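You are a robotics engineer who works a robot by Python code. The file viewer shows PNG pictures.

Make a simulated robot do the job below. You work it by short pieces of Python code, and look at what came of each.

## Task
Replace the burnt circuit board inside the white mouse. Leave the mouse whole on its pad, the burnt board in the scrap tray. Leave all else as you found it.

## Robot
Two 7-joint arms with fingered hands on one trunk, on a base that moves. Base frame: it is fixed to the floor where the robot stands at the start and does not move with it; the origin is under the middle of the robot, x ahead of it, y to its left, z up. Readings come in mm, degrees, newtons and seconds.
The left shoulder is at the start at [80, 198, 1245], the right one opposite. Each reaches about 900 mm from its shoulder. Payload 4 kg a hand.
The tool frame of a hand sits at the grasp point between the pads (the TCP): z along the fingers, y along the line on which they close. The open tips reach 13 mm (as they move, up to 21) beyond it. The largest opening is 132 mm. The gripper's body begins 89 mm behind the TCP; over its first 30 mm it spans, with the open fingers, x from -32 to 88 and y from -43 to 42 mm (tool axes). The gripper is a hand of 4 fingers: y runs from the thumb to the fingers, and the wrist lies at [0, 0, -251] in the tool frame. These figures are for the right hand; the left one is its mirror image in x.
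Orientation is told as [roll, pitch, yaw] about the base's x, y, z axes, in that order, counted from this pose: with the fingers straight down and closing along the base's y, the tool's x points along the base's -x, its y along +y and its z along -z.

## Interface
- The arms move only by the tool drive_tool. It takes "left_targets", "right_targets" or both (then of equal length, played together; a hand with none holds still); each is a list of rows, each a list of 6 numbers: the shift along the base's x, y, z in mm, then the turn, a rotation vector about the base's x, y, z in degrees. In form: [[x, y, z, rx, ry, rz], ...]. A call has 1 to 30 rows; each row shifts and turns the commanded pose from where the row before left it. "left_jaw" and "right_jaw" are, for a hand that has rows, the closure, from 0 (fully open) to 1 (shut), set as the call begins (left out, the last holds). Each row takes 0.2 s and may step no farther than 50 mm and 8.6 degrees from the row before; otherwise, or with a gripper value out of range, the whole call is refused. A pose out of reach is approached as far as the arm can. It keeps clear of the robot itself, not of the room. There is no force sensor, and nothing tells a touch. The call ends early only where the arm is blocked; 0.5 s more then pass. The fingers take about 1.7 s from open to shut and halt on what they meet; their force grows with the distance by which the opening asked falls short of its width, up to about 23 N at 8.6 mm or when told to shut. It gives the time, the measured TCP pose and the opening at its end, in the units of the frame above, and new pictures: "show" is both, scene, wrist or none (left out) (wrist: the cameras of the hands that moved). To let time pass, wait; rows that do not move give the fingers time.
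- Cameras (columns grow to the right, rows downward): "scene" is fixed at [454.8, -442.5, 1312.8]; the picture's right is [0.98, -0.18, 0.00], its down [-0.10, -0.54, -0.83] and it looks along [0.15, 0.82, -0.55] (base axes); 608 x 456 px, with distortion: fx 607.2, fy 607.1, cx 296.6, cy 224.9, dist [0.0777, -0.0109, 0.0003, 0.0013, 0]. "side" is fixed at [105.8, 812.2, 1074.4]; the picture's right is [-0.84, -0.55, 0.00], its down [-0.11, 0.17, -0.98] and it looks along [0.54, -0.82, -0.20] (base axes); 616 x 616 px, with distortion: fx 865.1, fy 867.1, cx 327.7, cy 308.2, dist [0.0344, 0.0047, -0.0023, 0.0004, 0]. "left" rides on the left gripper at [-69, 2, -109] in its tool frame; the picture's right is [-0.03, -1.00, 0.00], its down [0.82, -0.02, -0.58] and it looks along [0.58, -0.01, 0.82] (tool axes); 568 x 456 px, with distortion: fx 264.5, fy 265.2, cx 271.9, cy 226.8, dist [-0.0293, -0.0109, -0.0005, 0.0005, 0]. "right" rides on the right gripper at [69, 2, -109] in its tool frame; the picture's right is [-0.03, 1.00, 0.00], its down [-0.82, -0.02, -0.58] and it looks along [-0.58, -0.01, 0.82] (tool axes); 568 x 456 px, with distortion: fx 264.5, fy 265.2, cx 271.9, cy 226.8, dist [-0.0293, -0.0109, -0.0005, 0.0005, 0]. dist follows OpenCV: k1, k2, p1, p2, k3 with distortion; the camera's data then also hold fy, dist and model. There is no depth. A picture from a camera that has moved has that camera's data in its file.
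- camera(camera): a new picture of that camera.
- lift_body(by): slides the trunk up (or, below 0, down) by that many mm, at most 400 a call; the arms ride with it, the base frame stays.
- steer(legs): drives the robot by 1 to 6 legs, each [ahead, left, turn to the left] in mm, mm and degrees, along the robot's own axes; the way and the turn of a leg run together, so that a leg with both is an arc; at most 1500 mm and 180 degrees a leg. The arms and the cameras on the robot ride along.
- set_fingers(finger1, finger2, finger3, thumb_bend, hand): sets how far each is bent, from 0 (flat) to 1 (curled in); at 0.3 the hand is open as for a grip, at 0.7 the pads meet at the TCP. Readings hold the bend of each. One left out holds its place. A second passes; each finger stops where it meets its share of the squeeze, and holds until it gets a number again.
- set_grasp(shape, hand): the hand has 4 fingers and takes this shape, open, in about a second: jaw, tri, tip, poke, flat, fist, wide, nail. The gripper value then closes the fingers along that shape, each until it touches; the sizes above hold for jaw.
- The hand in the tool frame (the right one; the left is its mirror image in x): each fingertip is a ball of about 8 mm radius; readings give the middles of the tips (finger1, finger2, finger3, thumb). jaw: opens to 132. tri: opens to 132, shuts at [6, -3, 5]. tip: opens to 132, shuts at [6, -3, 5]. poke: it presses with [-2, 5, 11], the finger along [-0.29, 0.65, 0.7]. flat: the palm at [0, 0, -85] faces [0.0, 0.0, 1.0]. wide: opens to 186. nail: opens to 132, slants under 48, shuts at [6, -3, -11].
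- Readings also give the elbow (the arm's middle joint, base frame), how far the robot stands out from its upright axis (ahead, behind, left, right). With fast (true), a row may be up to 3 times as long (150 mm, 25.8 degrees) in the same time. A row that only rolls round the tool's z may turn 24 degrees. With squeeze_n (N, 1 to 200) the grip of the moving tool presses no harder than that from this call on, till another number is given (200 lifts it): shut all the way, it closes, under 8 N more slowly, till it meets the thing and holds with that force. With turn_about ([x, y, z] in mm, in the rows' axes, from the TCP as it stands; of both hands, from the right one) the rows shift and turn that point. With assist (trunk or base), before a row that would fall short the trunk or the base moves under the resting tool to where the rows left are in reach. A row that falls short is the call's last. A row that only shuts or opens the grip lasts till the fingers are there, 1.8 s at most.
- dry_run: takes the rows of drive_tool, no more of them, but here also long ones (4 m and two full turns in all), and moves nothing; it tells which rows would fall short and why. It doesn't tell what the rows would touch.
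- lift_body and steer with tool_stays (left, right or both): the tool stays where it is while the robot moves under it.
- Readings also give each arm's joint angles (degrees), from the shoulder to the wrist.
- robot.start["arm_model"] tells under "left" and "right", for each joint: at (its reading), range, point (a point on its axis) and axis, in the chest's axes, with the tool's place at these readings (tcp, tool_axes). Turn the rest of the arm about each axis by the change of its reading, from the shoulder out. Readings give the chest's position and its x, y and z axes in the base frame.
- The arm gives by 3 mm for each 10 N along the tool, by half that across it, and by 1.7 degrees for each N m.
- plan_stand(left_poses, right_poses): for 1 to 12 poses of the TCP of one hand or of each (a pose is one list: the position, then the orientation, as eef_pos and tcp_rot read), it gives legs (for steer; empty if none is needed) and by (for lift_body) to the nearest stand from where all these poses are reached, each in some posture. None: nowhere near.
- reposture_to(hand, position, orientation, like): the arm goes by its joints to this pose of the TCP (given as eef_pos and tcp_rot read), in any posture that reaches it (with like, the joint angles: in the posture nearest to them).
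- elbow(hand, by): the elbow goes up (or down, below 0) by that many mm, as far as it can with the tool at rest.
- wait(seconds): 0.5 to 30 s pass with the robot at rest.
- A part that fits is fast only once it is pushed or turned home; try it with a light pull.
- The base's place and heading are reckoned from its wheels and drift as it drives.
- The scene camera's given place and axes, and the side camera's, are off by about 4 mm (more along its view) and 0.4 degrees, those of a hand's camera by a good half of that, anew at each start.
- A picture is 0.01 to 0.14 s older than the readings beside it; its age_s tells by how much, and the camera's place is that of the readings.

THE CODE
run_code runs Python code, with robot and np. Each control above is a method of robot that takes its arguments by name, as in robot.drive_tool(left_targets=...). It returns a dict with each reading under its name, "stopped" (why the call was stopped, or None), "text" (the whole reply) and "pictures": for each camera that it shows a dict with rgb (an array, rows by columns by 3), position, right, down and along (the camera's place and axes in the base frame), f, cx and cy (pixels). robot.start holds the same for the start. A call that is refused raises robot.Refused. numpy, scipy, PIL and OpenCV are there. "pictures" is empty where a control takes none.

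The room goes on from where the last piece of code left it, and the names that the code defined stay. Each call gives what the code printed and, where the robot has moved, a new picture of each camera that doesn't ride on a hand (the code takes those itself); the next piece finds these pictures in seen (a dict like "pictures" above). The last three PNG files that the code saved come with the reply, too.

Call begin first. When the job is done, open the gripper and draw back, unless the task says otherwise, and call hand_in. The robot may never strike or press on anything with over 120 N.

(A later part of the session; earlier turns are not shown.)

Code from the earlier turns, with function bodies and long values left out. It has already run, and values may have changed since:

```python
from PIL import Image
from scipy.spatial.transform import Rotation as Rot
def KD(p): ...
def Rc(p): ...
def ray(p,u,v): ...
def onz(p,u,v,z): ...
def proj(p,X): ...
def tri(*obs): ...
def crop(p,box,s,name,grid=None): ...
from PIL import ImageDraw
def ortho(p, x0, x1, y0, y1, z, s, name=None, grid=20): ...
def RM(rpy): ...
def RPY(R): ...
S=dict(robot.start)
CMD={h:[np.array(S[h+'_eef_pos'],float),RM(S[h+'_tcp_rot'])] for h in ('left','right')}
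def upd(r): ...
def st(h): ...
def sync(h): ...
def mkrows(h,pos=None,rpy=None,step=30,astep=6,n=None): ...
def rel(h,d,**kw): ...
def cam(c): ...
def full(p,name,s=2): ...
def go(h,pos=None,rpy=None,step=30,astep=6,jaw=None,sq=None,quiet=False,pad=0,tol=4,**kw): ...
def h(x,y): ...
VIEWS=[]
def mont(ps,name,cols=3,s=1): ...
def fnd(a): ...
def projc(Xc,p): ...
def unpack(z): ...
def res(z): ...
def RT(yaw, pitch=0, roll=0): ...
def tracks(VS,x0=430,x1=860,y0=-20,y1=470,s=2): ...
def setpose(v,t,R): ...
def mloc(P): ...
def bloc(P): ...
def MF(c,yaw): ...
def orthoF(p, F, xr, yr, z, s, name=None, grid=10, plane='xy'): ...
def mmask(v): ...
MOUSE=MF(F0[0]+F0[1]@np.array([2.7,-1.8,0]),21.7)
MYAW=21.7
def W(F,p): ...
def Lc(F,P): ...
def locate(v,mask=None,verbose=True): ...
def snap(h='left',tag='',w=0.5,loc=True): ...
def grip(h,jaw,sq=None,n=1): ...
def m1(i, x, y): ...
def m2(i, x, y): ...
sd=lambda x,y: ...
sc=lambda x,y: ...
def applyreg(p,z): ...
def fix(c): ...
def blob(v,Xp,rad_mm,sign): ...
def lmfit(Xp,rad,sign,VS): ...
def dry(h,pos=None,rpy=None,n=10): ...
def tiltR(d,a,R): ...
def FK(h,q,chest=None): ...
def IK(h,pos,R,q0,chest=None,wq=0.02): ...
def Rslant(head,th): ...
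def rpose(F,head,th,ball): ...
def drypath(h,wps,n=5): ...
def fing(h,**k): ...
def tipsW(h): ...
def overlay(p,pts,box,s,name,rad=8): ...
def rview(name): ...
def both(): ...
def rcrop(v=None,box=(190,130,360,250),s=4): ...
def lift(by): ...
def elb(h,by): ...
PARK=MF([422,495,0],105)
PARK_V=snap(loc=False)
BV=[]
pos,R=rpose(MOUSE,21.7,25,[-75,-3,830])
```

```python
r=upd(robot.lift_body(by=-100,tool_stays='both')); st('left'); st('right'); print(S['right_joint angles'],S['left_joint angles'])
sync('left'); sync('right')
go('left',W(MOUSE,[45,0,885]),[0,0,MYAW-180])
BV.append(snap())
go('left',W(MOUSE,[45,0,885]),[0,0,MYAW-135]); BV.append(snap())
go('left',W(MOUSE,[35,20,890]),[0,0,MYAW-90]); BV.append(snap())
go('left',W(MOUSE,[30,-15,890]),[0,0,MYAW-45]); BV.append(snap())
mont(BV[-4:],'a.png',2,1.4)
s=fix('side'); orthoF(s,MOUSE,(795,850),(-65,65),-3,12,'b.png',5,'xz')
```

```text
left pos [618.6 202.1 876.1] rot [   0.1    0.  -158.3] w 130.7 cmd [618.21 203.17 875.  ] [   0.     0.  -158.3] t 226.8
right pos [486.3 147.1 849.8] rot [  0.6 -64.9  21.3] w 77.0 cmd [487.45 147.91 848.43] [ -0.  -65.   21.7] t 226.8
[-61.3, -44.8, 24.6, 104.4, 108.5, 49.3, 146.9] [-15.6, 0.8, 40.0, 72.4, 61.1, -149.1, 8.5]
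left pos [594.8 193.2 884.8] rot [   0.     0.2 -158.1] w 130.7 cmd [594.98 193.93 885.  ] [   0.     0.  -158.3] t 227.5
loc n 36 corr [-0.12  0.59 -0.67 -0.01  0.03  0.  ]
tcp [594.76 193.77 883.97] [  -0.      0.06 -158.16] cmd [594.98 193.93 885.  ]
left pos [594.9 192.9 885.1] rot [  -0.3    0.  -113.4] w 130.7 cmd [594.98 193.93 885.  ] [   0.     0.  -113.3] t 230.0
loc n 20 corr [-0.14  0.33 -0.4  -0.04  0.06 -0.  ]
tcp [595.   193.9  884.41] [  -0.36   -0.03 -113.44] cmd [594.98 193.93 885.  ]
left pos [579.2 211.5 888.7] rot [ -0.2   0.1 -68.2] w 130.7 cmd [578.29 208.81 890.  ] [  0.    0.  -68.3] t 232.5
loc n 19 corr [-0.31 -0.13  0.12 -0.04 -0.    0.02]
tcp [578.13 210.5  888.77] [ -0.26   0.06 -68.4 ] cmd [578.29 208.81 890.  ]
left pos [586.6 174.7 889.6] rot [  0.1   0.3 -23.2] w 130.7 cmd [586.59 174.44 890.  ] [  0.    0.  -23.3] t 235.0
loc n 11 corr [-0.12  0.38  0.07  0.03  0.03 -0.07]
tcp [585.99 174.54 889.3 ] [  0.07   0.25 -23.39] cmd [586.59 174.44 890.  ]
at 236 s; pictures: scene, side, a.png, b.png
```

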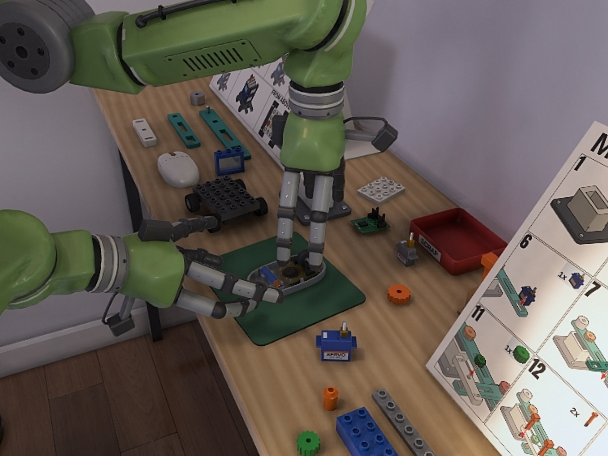

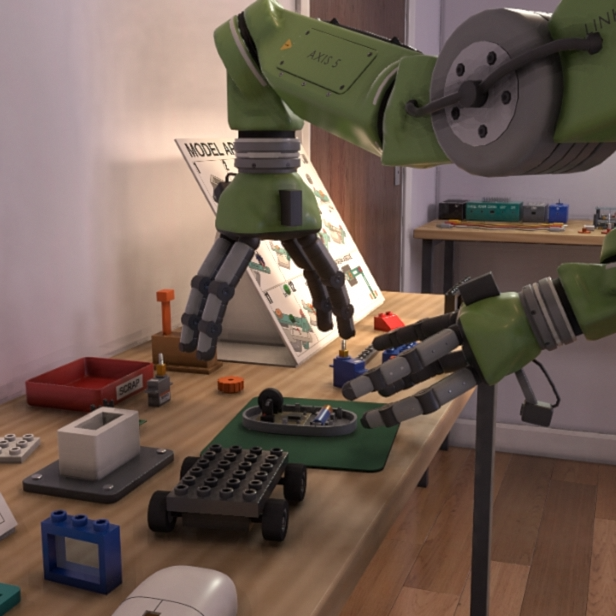

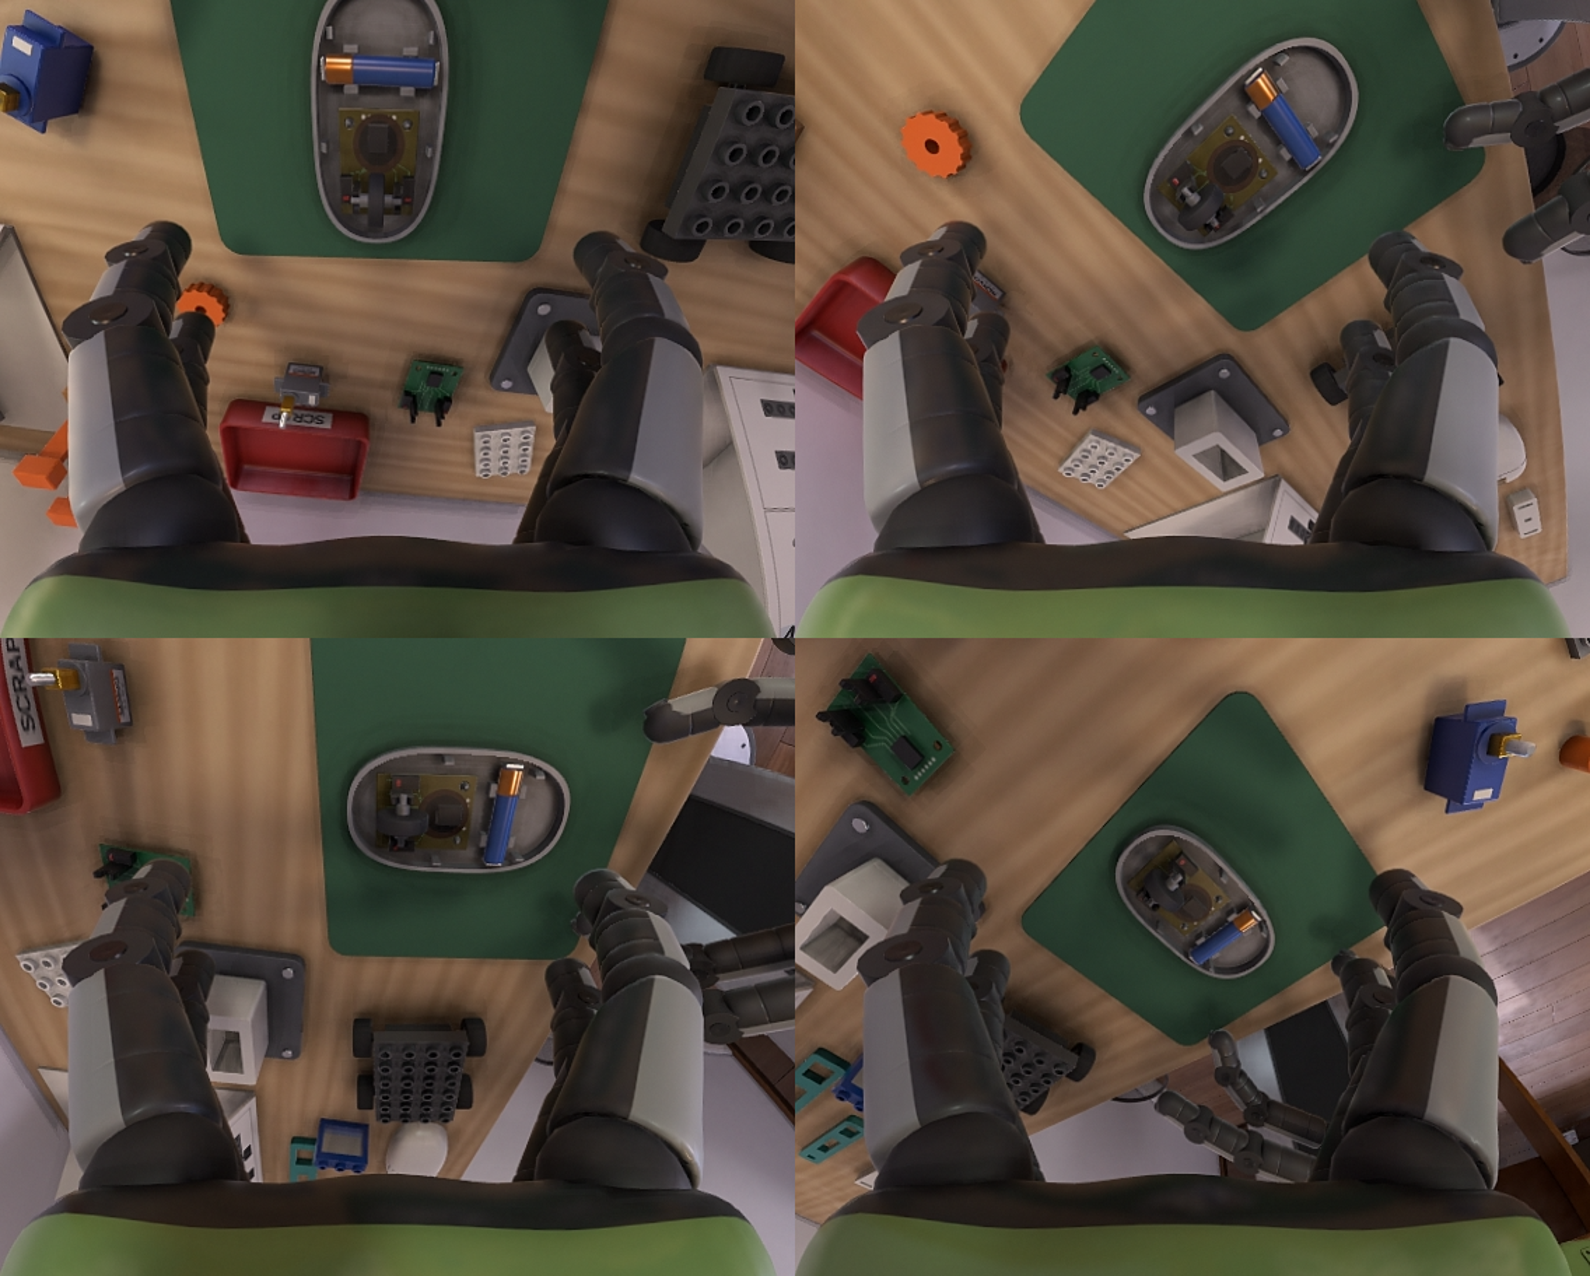

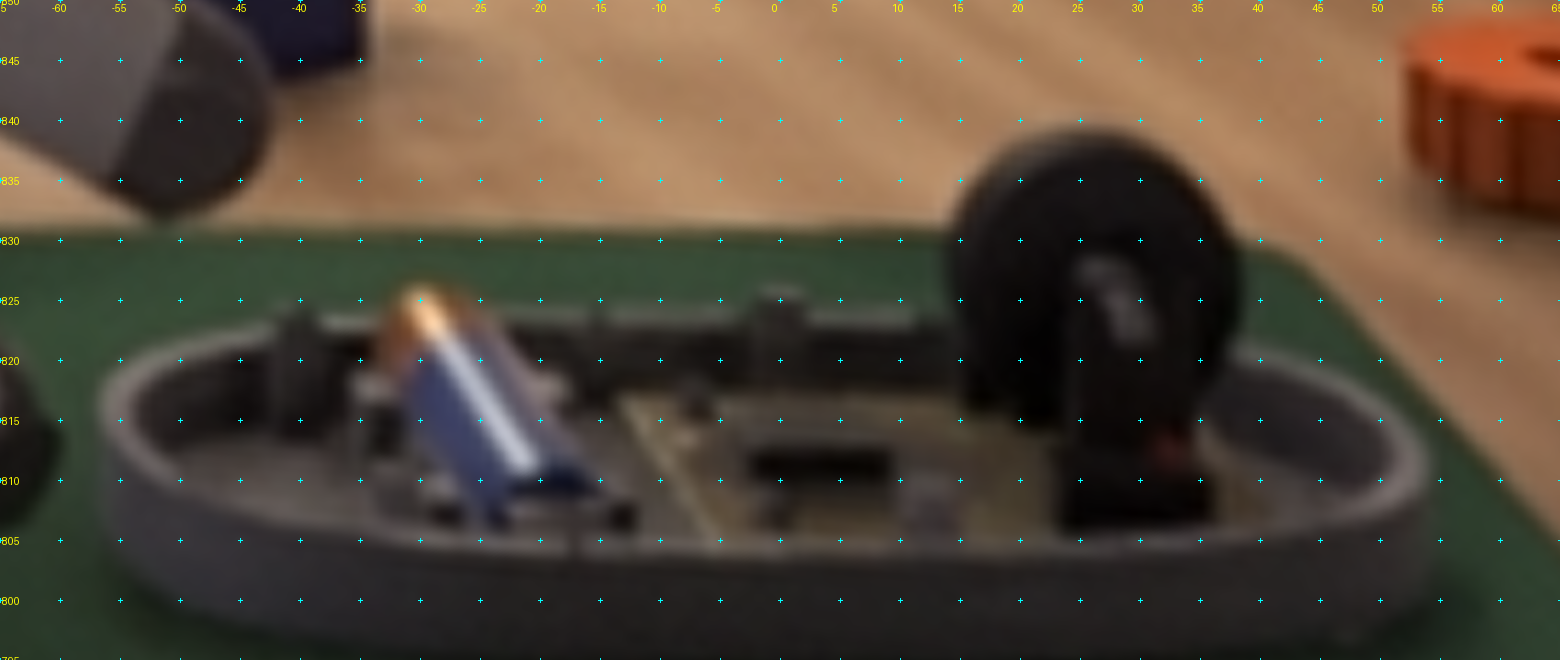

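```python
def patch(v,F,xr,yr,z,s=4): return np.array(orthoF(v,F,xr,yr,z,s,None,0)).astype(float)
def focus(VS,F,xr,yr,zs):
    out=[]
    for z in zs:
        ps=[patch(v,F,xr,yr,z).mean(2) for v in VS]; ps=[(p-p.mean())/(p.std()+1e-6) for p in ps if p.min()>0]
        out.append(np.var(ps,axis=0).mean())
    return zs[int(np.argmin(out))],round(min(out),2)
zs=np.arange(804,842,.25)
print('board rear',focus(BV,MOUSE,(-11,-4),(-12,7),zs))
print('switch R',focus(BV[:6],MOUSE,(26,33),(-20,-15),np.arange(810,825,.25)))
print('rim',focus(BV,MOUSE,(-15,0),(20,32),zs),focus(BV,MOUSE,(-15,0),(-36,-28),zs))
NB0=MF([695,272,0],11)
NVS=[VIEWS[i] for i in (6,7,8,9,10,11)]
print('new board',focus(NVS,NB0,(-27,-15),(-20,20),zs))
def avgimg(VS,F,xr,yr,z,s,grid=5,gain=1.8):
    ps=np.array([patch(v,F,xr,yr,z,s) for v in VS]); w=(ps.sum(3,keepdims=True)>0); a=(ps*w).sum(0)/np.maximum(w.sum(0),1)
    im=Image.fromarray(np.clip(a*gain,0,255).astype('u1')); d=ImageDraw.Draw(im)
    for gx in range(int(np.ceil(xr[0]/grid))*grid,int(xr[1])+1,grid):
        d.text((2,(xr[1]-gx)*s-5),str(gx),fill=(255,255,0))
        for gy in range(int(np.ceil(yr[0]/grid))*grid,int(yr[1])+1,grid):
            a,b=(yr[1]-gy)*s,(xr[1]-gx)*s; d.line([(a-2,b),(a+2,b)],fill=(0,255,255)); d.line([(a,b-2),(a,b+2)],fill=(0,255,255))
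    for gy in range(int(np.ceil(yr[0]/grid))*grid,int(yr[1])+1,grid): d.text(((yr[1]-gy)*s-8,2),str(gy),fill=(255,255,0))
    return im
mont([avgimg(BV[:4],MOUSE,(-20,50),(-28,22),z,12) for z in (811,817,828.5)],'a.png',3)
mont([avgimg(NVS,NB0,(-35,35),(-25,25),z,12,gain=2.2) for z in (809,815,826)],'b.png',3)
```

```text
board rear (np.float64(810.5), np.float64(0.18))
switch R (np.float64(817.25), np.float64(0.53))
rim (np.float64(814.25), np.float64(0.05)) (np.float64(813.5), np.float64(0.09))
new board (np.float64(809.0), np.float64(0.11))
at 236 s; pictures: a.png, b.png
```

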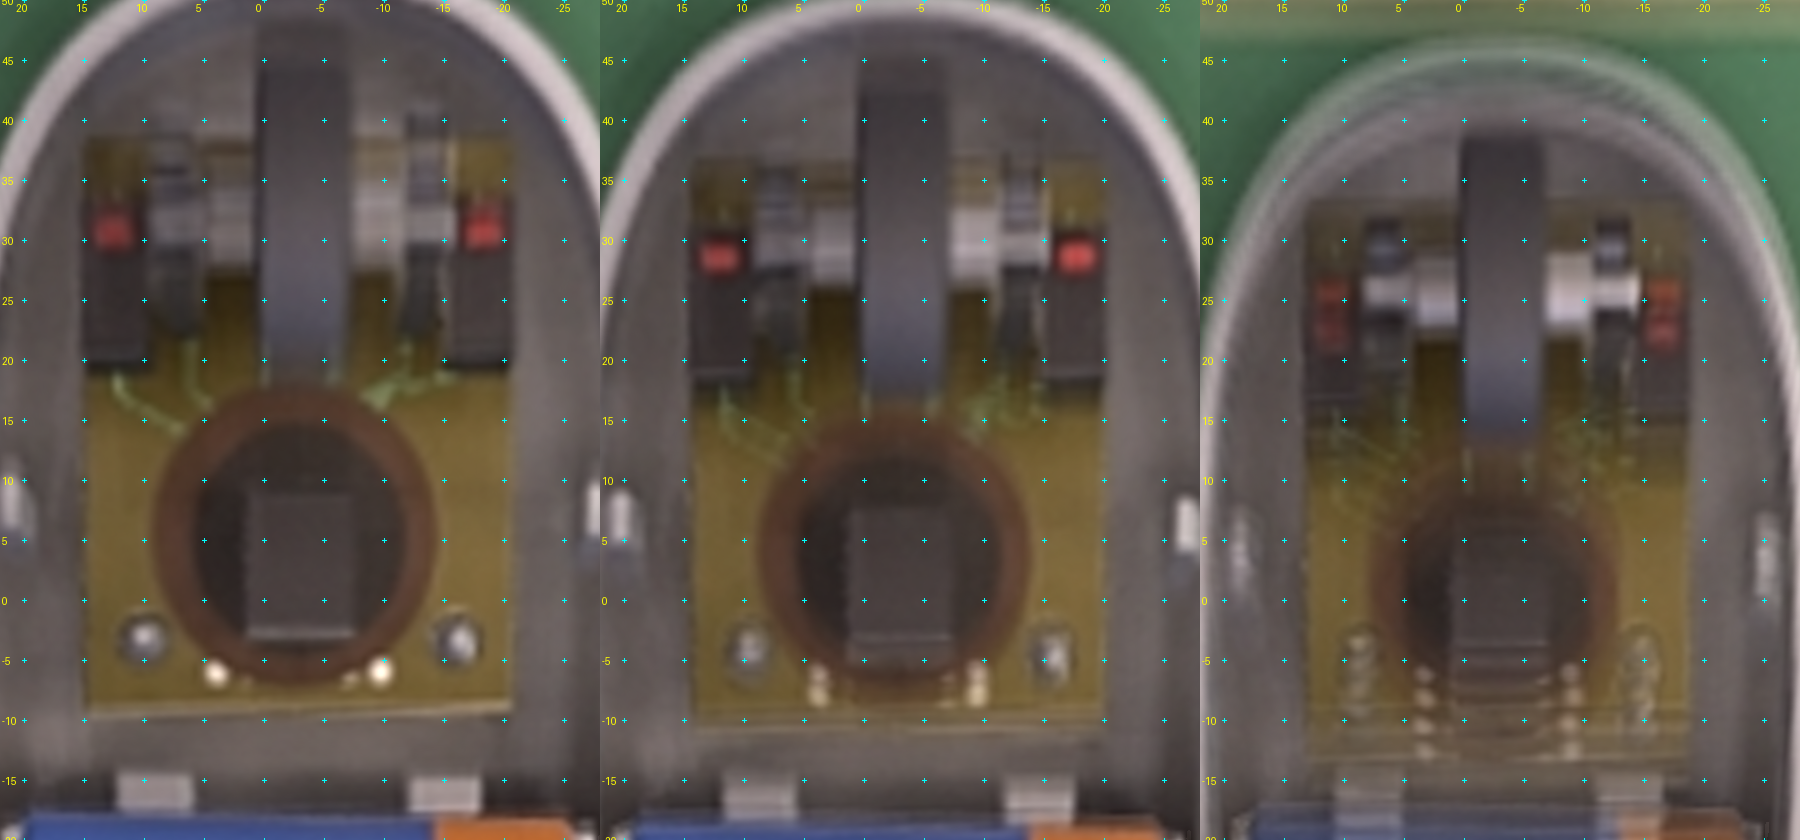

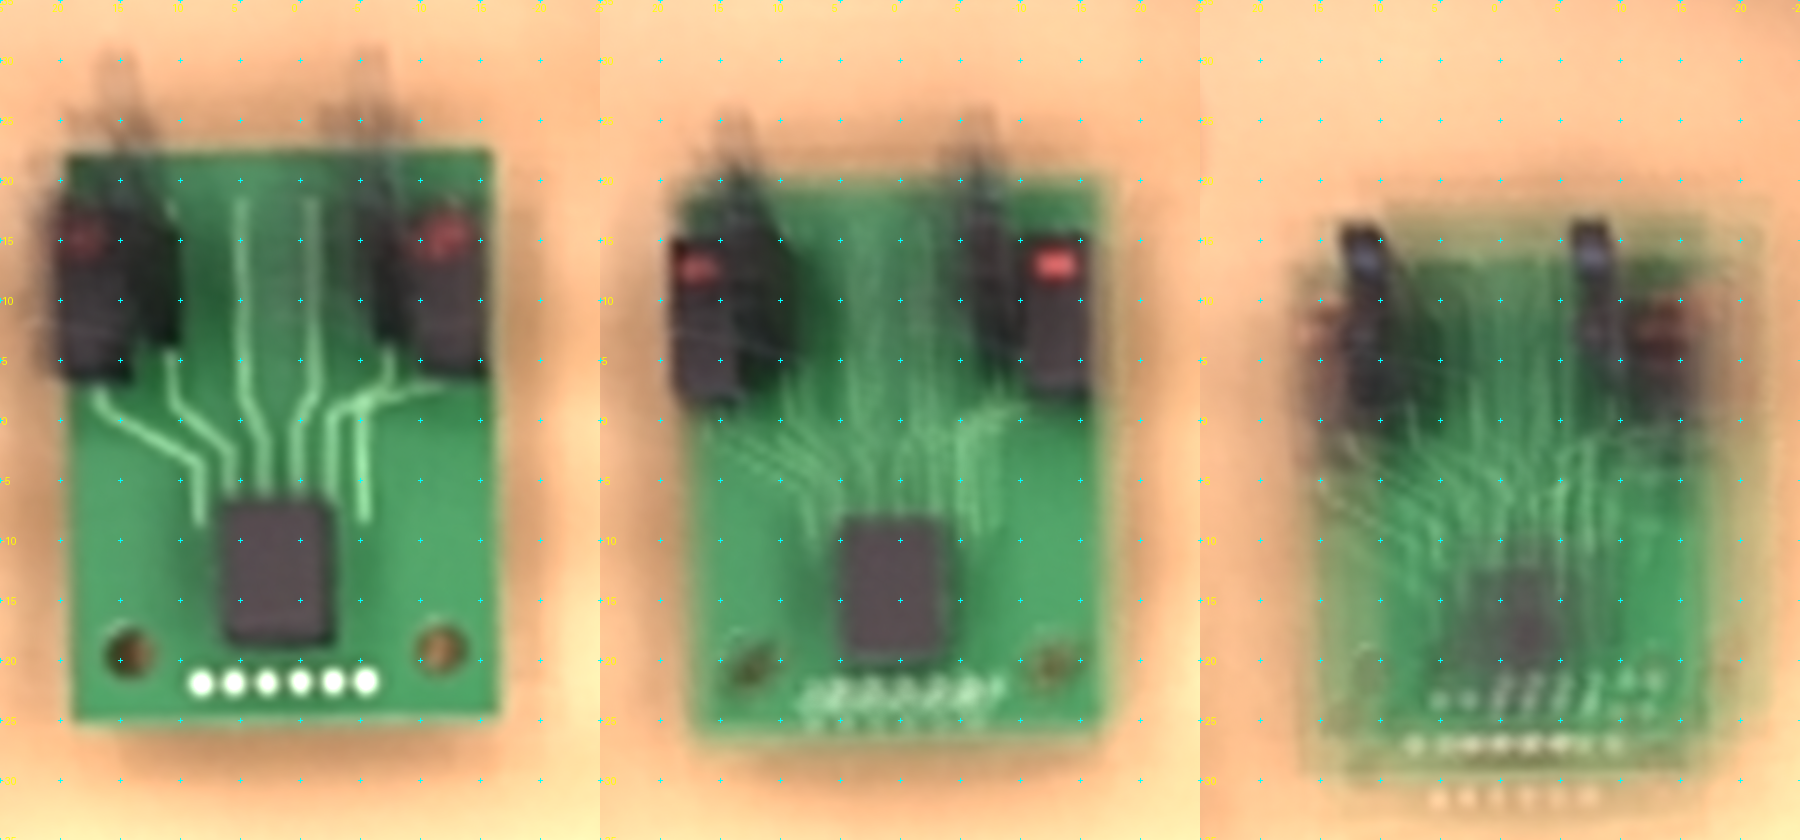

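```python
WY=MYAW-90
go('left',W(MOUSE,[26,15.3,885]),[0,0,WY])
grip('left',0.72,sq=23,n=2)
go('left',W(MOUSE,[26,15.3,855]),step=10)
v=snap(); 
def tipsV(v): return v['tcp']+v['tips']@v['R'].T
print(Lc(MOUSE,tipsV(v)))
crop(v,(180,60,380,280),5,'a.png',20)
orthoF(v,MOUSE,(-10,60),(-30,30),827,14,'b.png',5)
rv=rview('c.png')
```

```text
left pos [570.4 201.  884.2] rot [  0.    0.1 -68.4] w 130.7 cmd [571.67 201.12 885.  ] [  0.    0.  -68.3] t 237.6
w 37.6 tips [[-17.8, 25.5, 5.2], [17.9, 26.4, 4.7], [18.0, -26.0, 5.2], [-19.2, -26.4, 5.0]] bend [0.59, 0.59, 0.59, 0.58]
left pos [569.9 203.  853.9] rot [  0.    0.2 -68.4] w 38.1 cmd [571.67 201.12 855.  ] [  0.    0.  -68.3] t 241.0
loc n 7 corr [ 0.67 -0.28  0.01 -0.01 -0.03 -0.06]
tcp [569.9  202.52 853.94] [  0.09   0.07 -68.42] cmd [571.67 201.12 855.  ]
[[ 50.35  -0.59 848.76]
 [ 52.02  34.51 848.31]
 [ -1.08  35.32 848.73]
 [ -1.56  -1.88 848.88]]
at 242 s; pictures: scene, side, a.png, b.png, c.png
```

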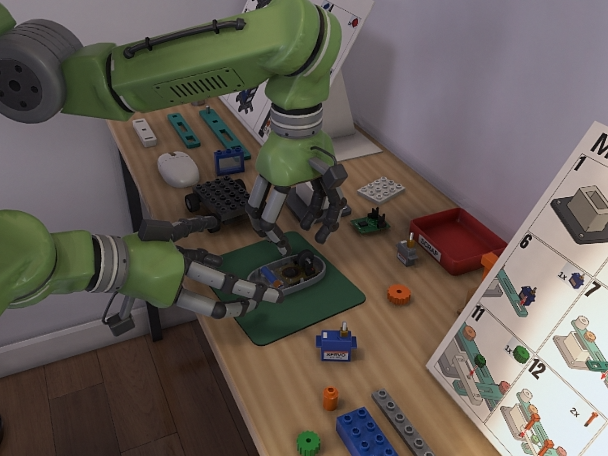

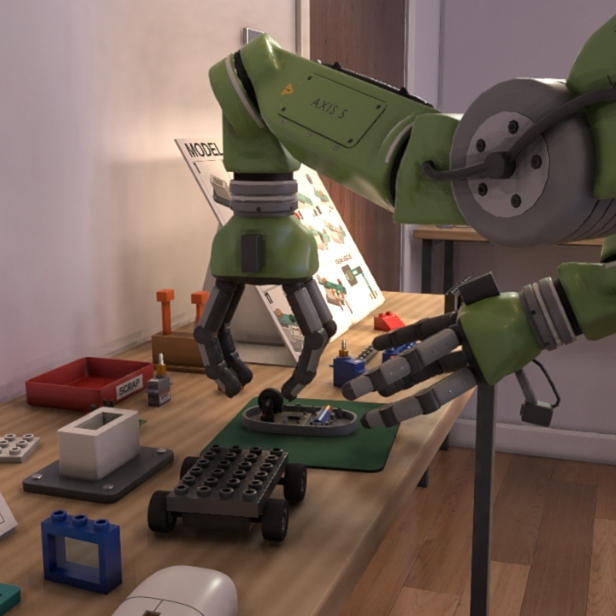

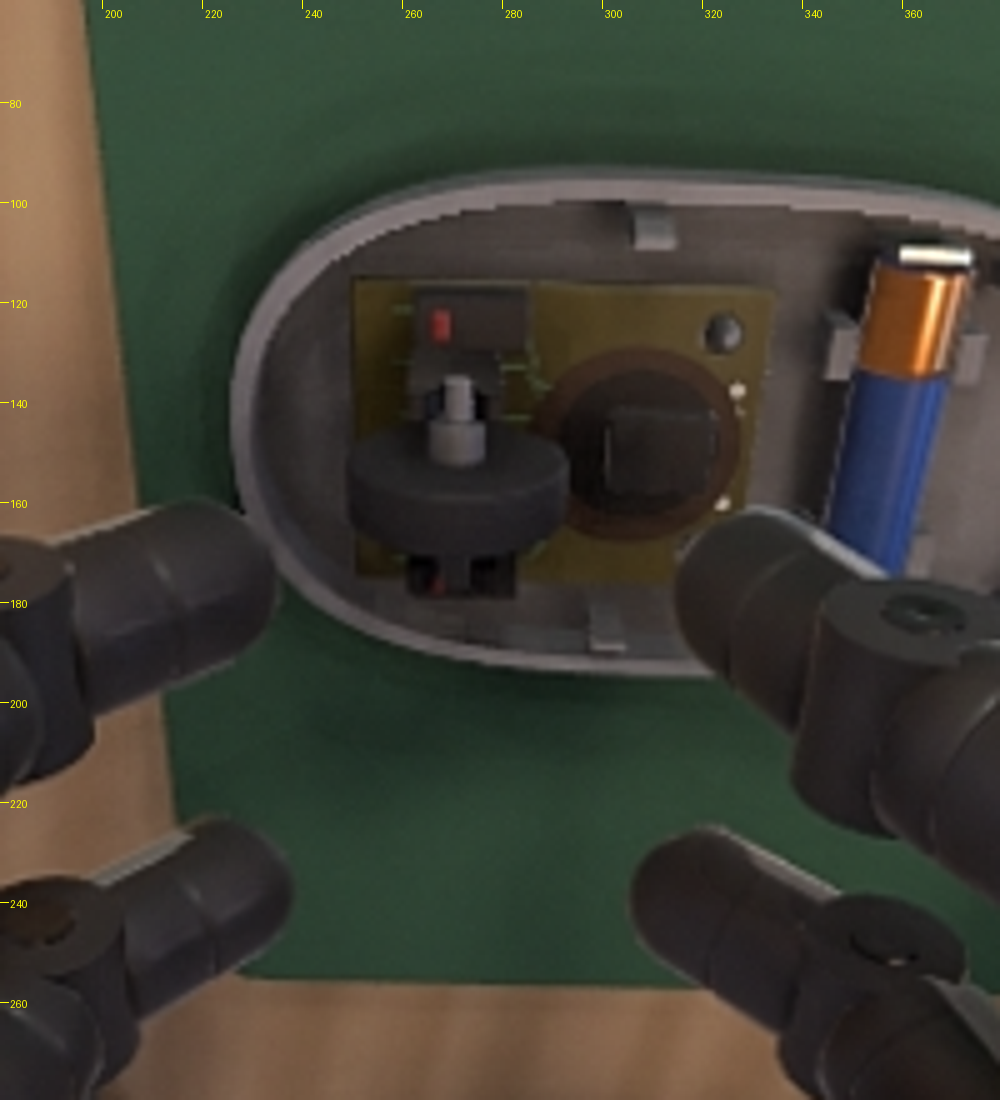

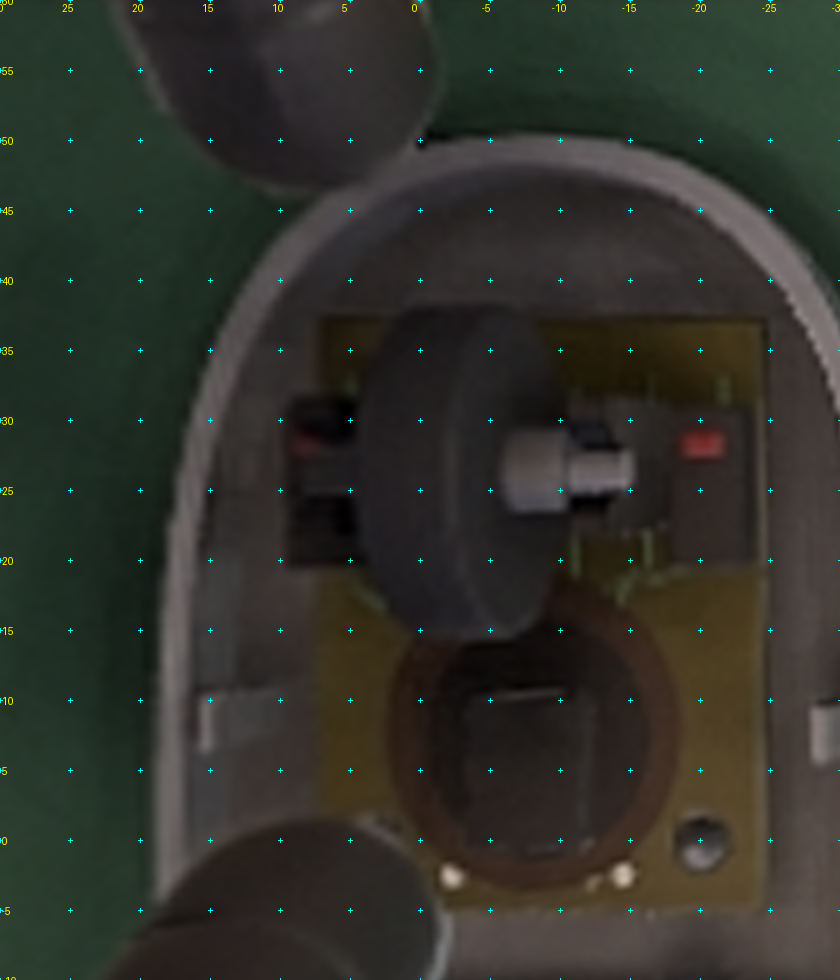

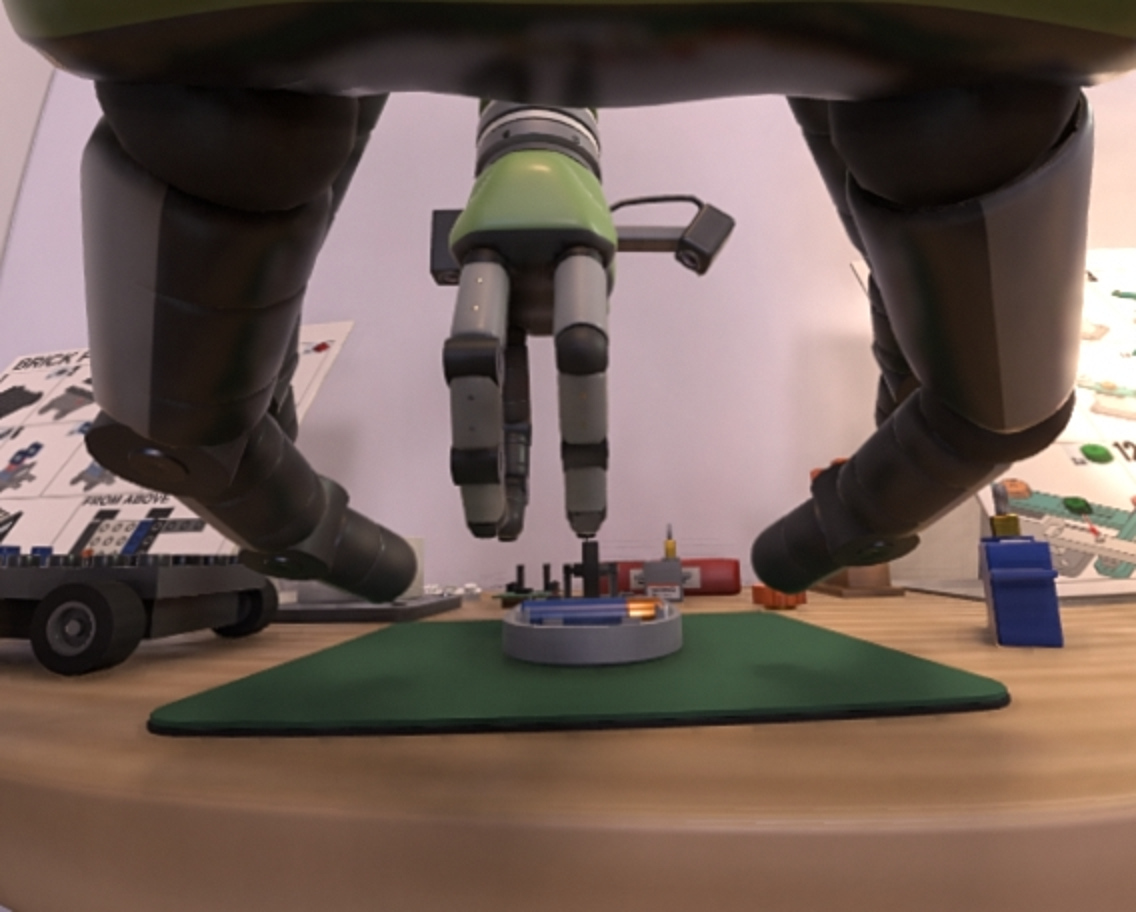

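```python
import io,contextlib
def qsnap(loc=True,w=0.5):
    with contextlib.redirect_stdout(io.StringIO()): v=snap(loc=loc,w=w)
    return v
def servo(tgt,rpy=None,tolp=0.45,it=4,axes=(1,1,1),loc=True):
    tgt=np.array(tgt,float)
    for k in range(it+1):
        v=qsnap(loc); e=(tgt-v['tcp'])*np.array(axes)
        er=np.zeros(3) if rpy is None else Rot.from_matrix((RM(rpy) if np.ndim(rpy)==1 else rpy)@v['R'].T).as_rotvec(degrees=True)
        if (np.abs(e).max()<tolp and np.abs(er).max()<0.25) or k==it: break
        go('left',CMD['left'][0]+0.8*e,Rot.from_rotvec(er*0.8,degrees=True).as_matrix()@CMD['left'][1],quiet=True,tol=8)
    print('servo it',k,'err',e,er,'cmd-act',CMD['left'][0]-v['tcp']); return v
def down(dz,step=3,**k): return rel('left',[0,0,-dz],step=step,tol=8,quiet=True,**k)
v=servo(W(MOUSE,[26.3,15.4,845]),[0,0,WY])
down(13)
v=servo(W(MOUSE,[26.3,15.4,831.7]),[0,0,WY]); print(Lc(MOUSE,tipsV(v)))
W_PRE=v
ims=[rcrop(None,(210,110,340,220),5)]
grip('left',1.0,sq=5,n=3)
W_GRIP=qsnap(); print(Lc(MOUSE,W_GRIP['tcp'])); ims.append(rcrop(None,(210,110,340,220),5))
down(-3.5,step=1.2); v=qsnap(); print(Lc(MOUSE,v['tcp']),S['left_fingertips']); ims.append(rcrop(None,(210,110,340,220),5))
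mont(ims,'a.png',2)
mont([Image.fromarray(q['rgb']).crop((210,100,350,260)).resize((560,640),Image.BICUBIC) for q in (W_PRE,W_GRIP,v)],'b.png',3)
```

```text
servo it 4 err [-1.01  0.37 -0.13] [-0.19 -0.12  0.02] cmd-act [ 0.87 -0.42  0.89]
servo it 0 err [-0.42  0.05 -0.42] [-0.15 -0.09 -0.02] cmd-act [ 1.46 -0.73  0.9 ]
[[ 52.18  -2.58 826.86]
 [ 53.77  32.52 826.46]
 [  0.67  33.21 826.99]
 [  0.28  -4.   827.08]]
w 12.3 tips [[-19.0, 18.2, 5.9], [17.7, 6.0, 4.7], [18.2, -7.4, 4.9], [-19.3, -18.2, 5.2]] bend [0.64, 0.71, 0.7, 0.64]
[ 26.66  15.2  832.03]
[ 26.06  14.72 835.88] [[-17.8, 17.5, 5.1], [17.7, 6.0, 4.7], [18.9, -7.0, 4.1], [-19.3, -18.2, 5.2]]
at 252 s; pictures: scene, side, a.png, b.png
```

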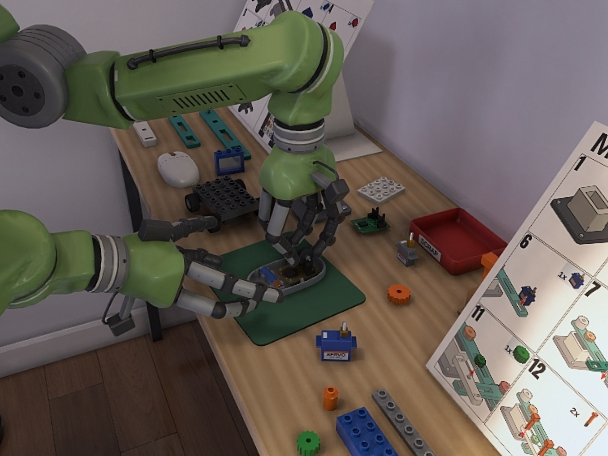

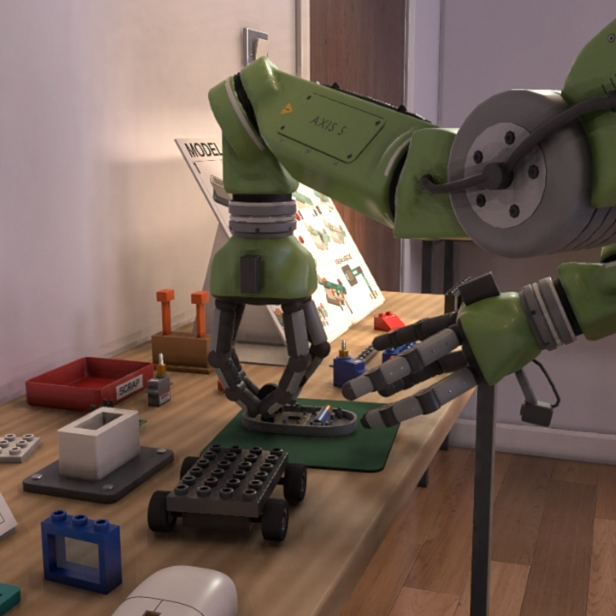

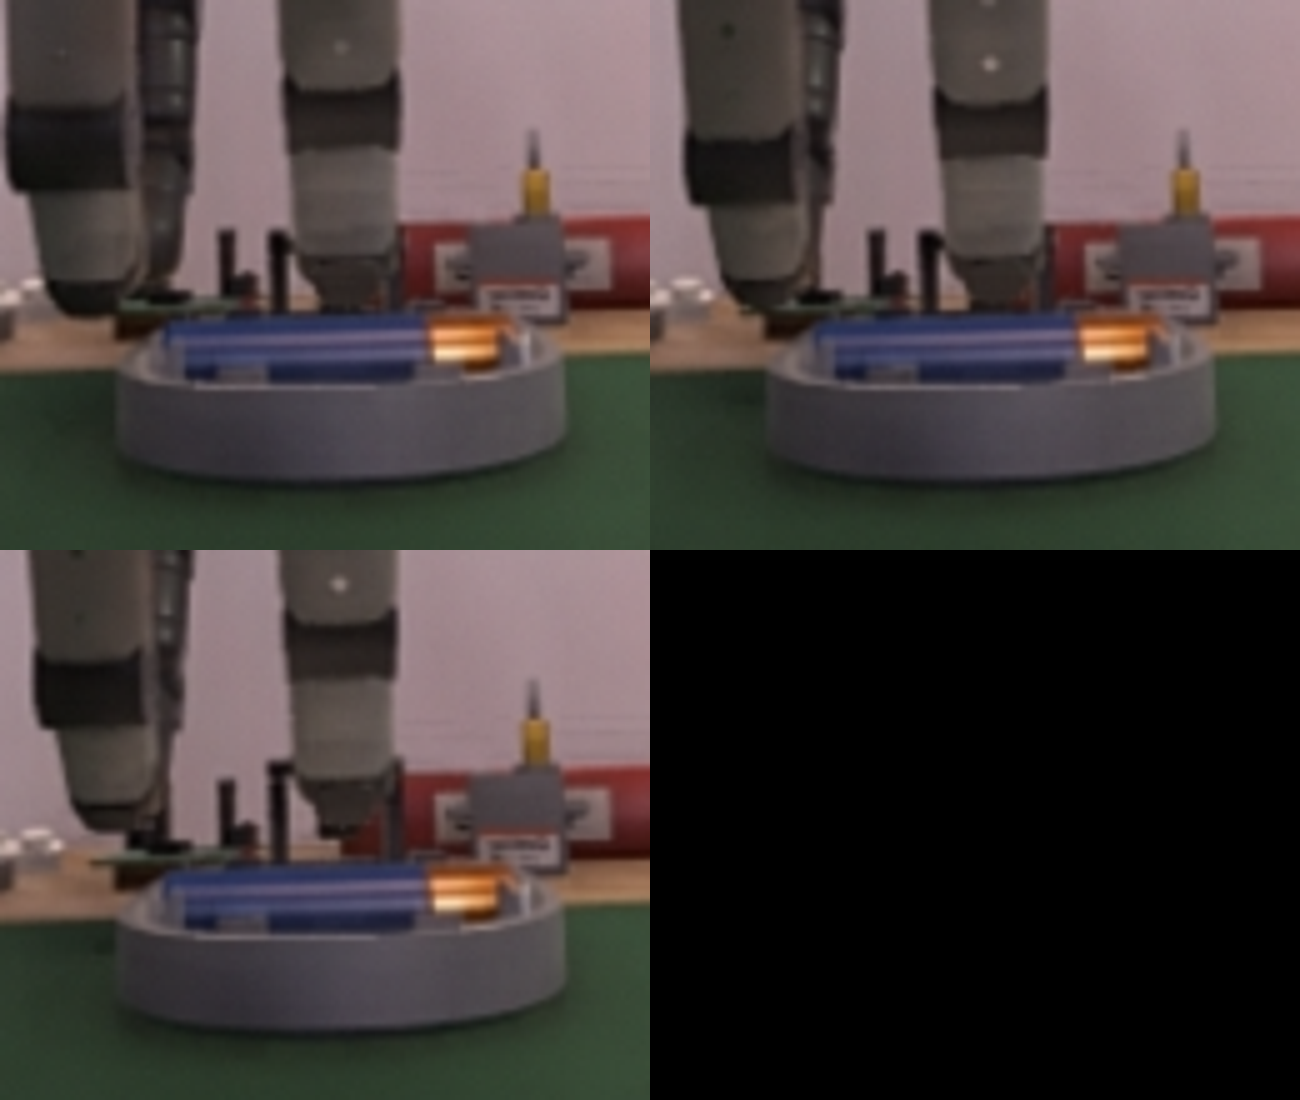

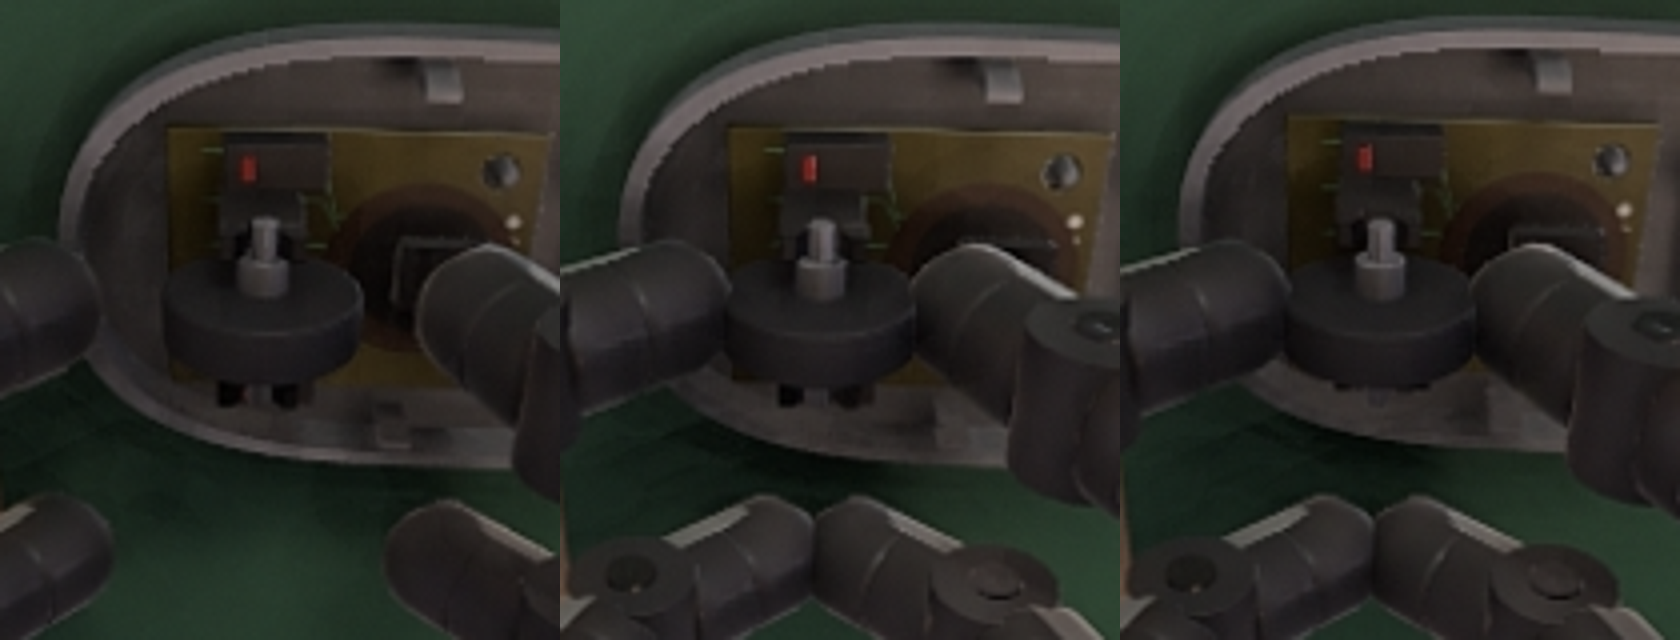

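```python
down(-26,step=5)
go('left',W(MOUSE,[103,6.5,862]),step=12)
v=qsnap(); full(v,'a.png')
go('left',W(MOUSE,[103,6.5,830]),step=8)
v=servo(W(MOUSE,[103,6.5,824]),[0,0,WY],it=2)
rv=cam('right')
s=fix('side'); u=proj(s,W(MOUSE,[103,-12,814]))[0].astype(int); crop(s,(u[0]-60,u[1]-50,u[0]+60,u[1]+40),9,'b.png')
s=fix('scene'); u=proj(s,W(MOUSE,[103,-12,814]))[0].astype(int); crop(s,(u[0]-50,u[1]-50,u[0]+60,u[1]+30),10,'c.png')
```

```text
left pos [645.9 222.2 860.2] rot [  0.    0.1 -68.3] w 13.1 cmd [646.46 221.41 862.  ] [  0.14  -0.11 -68.17] t 255.7
left pos [645.7 222.4 829.6] rot [  0.1   0.  -68.4] w 13.1 cmd [646.46 221.41 830.  ] [  0.14  -0.11 -68.17] t 257.4
servo it 2 err [-0.16 -0.45 -0.27] [-0.01  0.03 -0.02] cmd-act [ 0.95 -0.73  0.34]
at 260 s; pictures: scene, side, a.png, b.png, c.png
```

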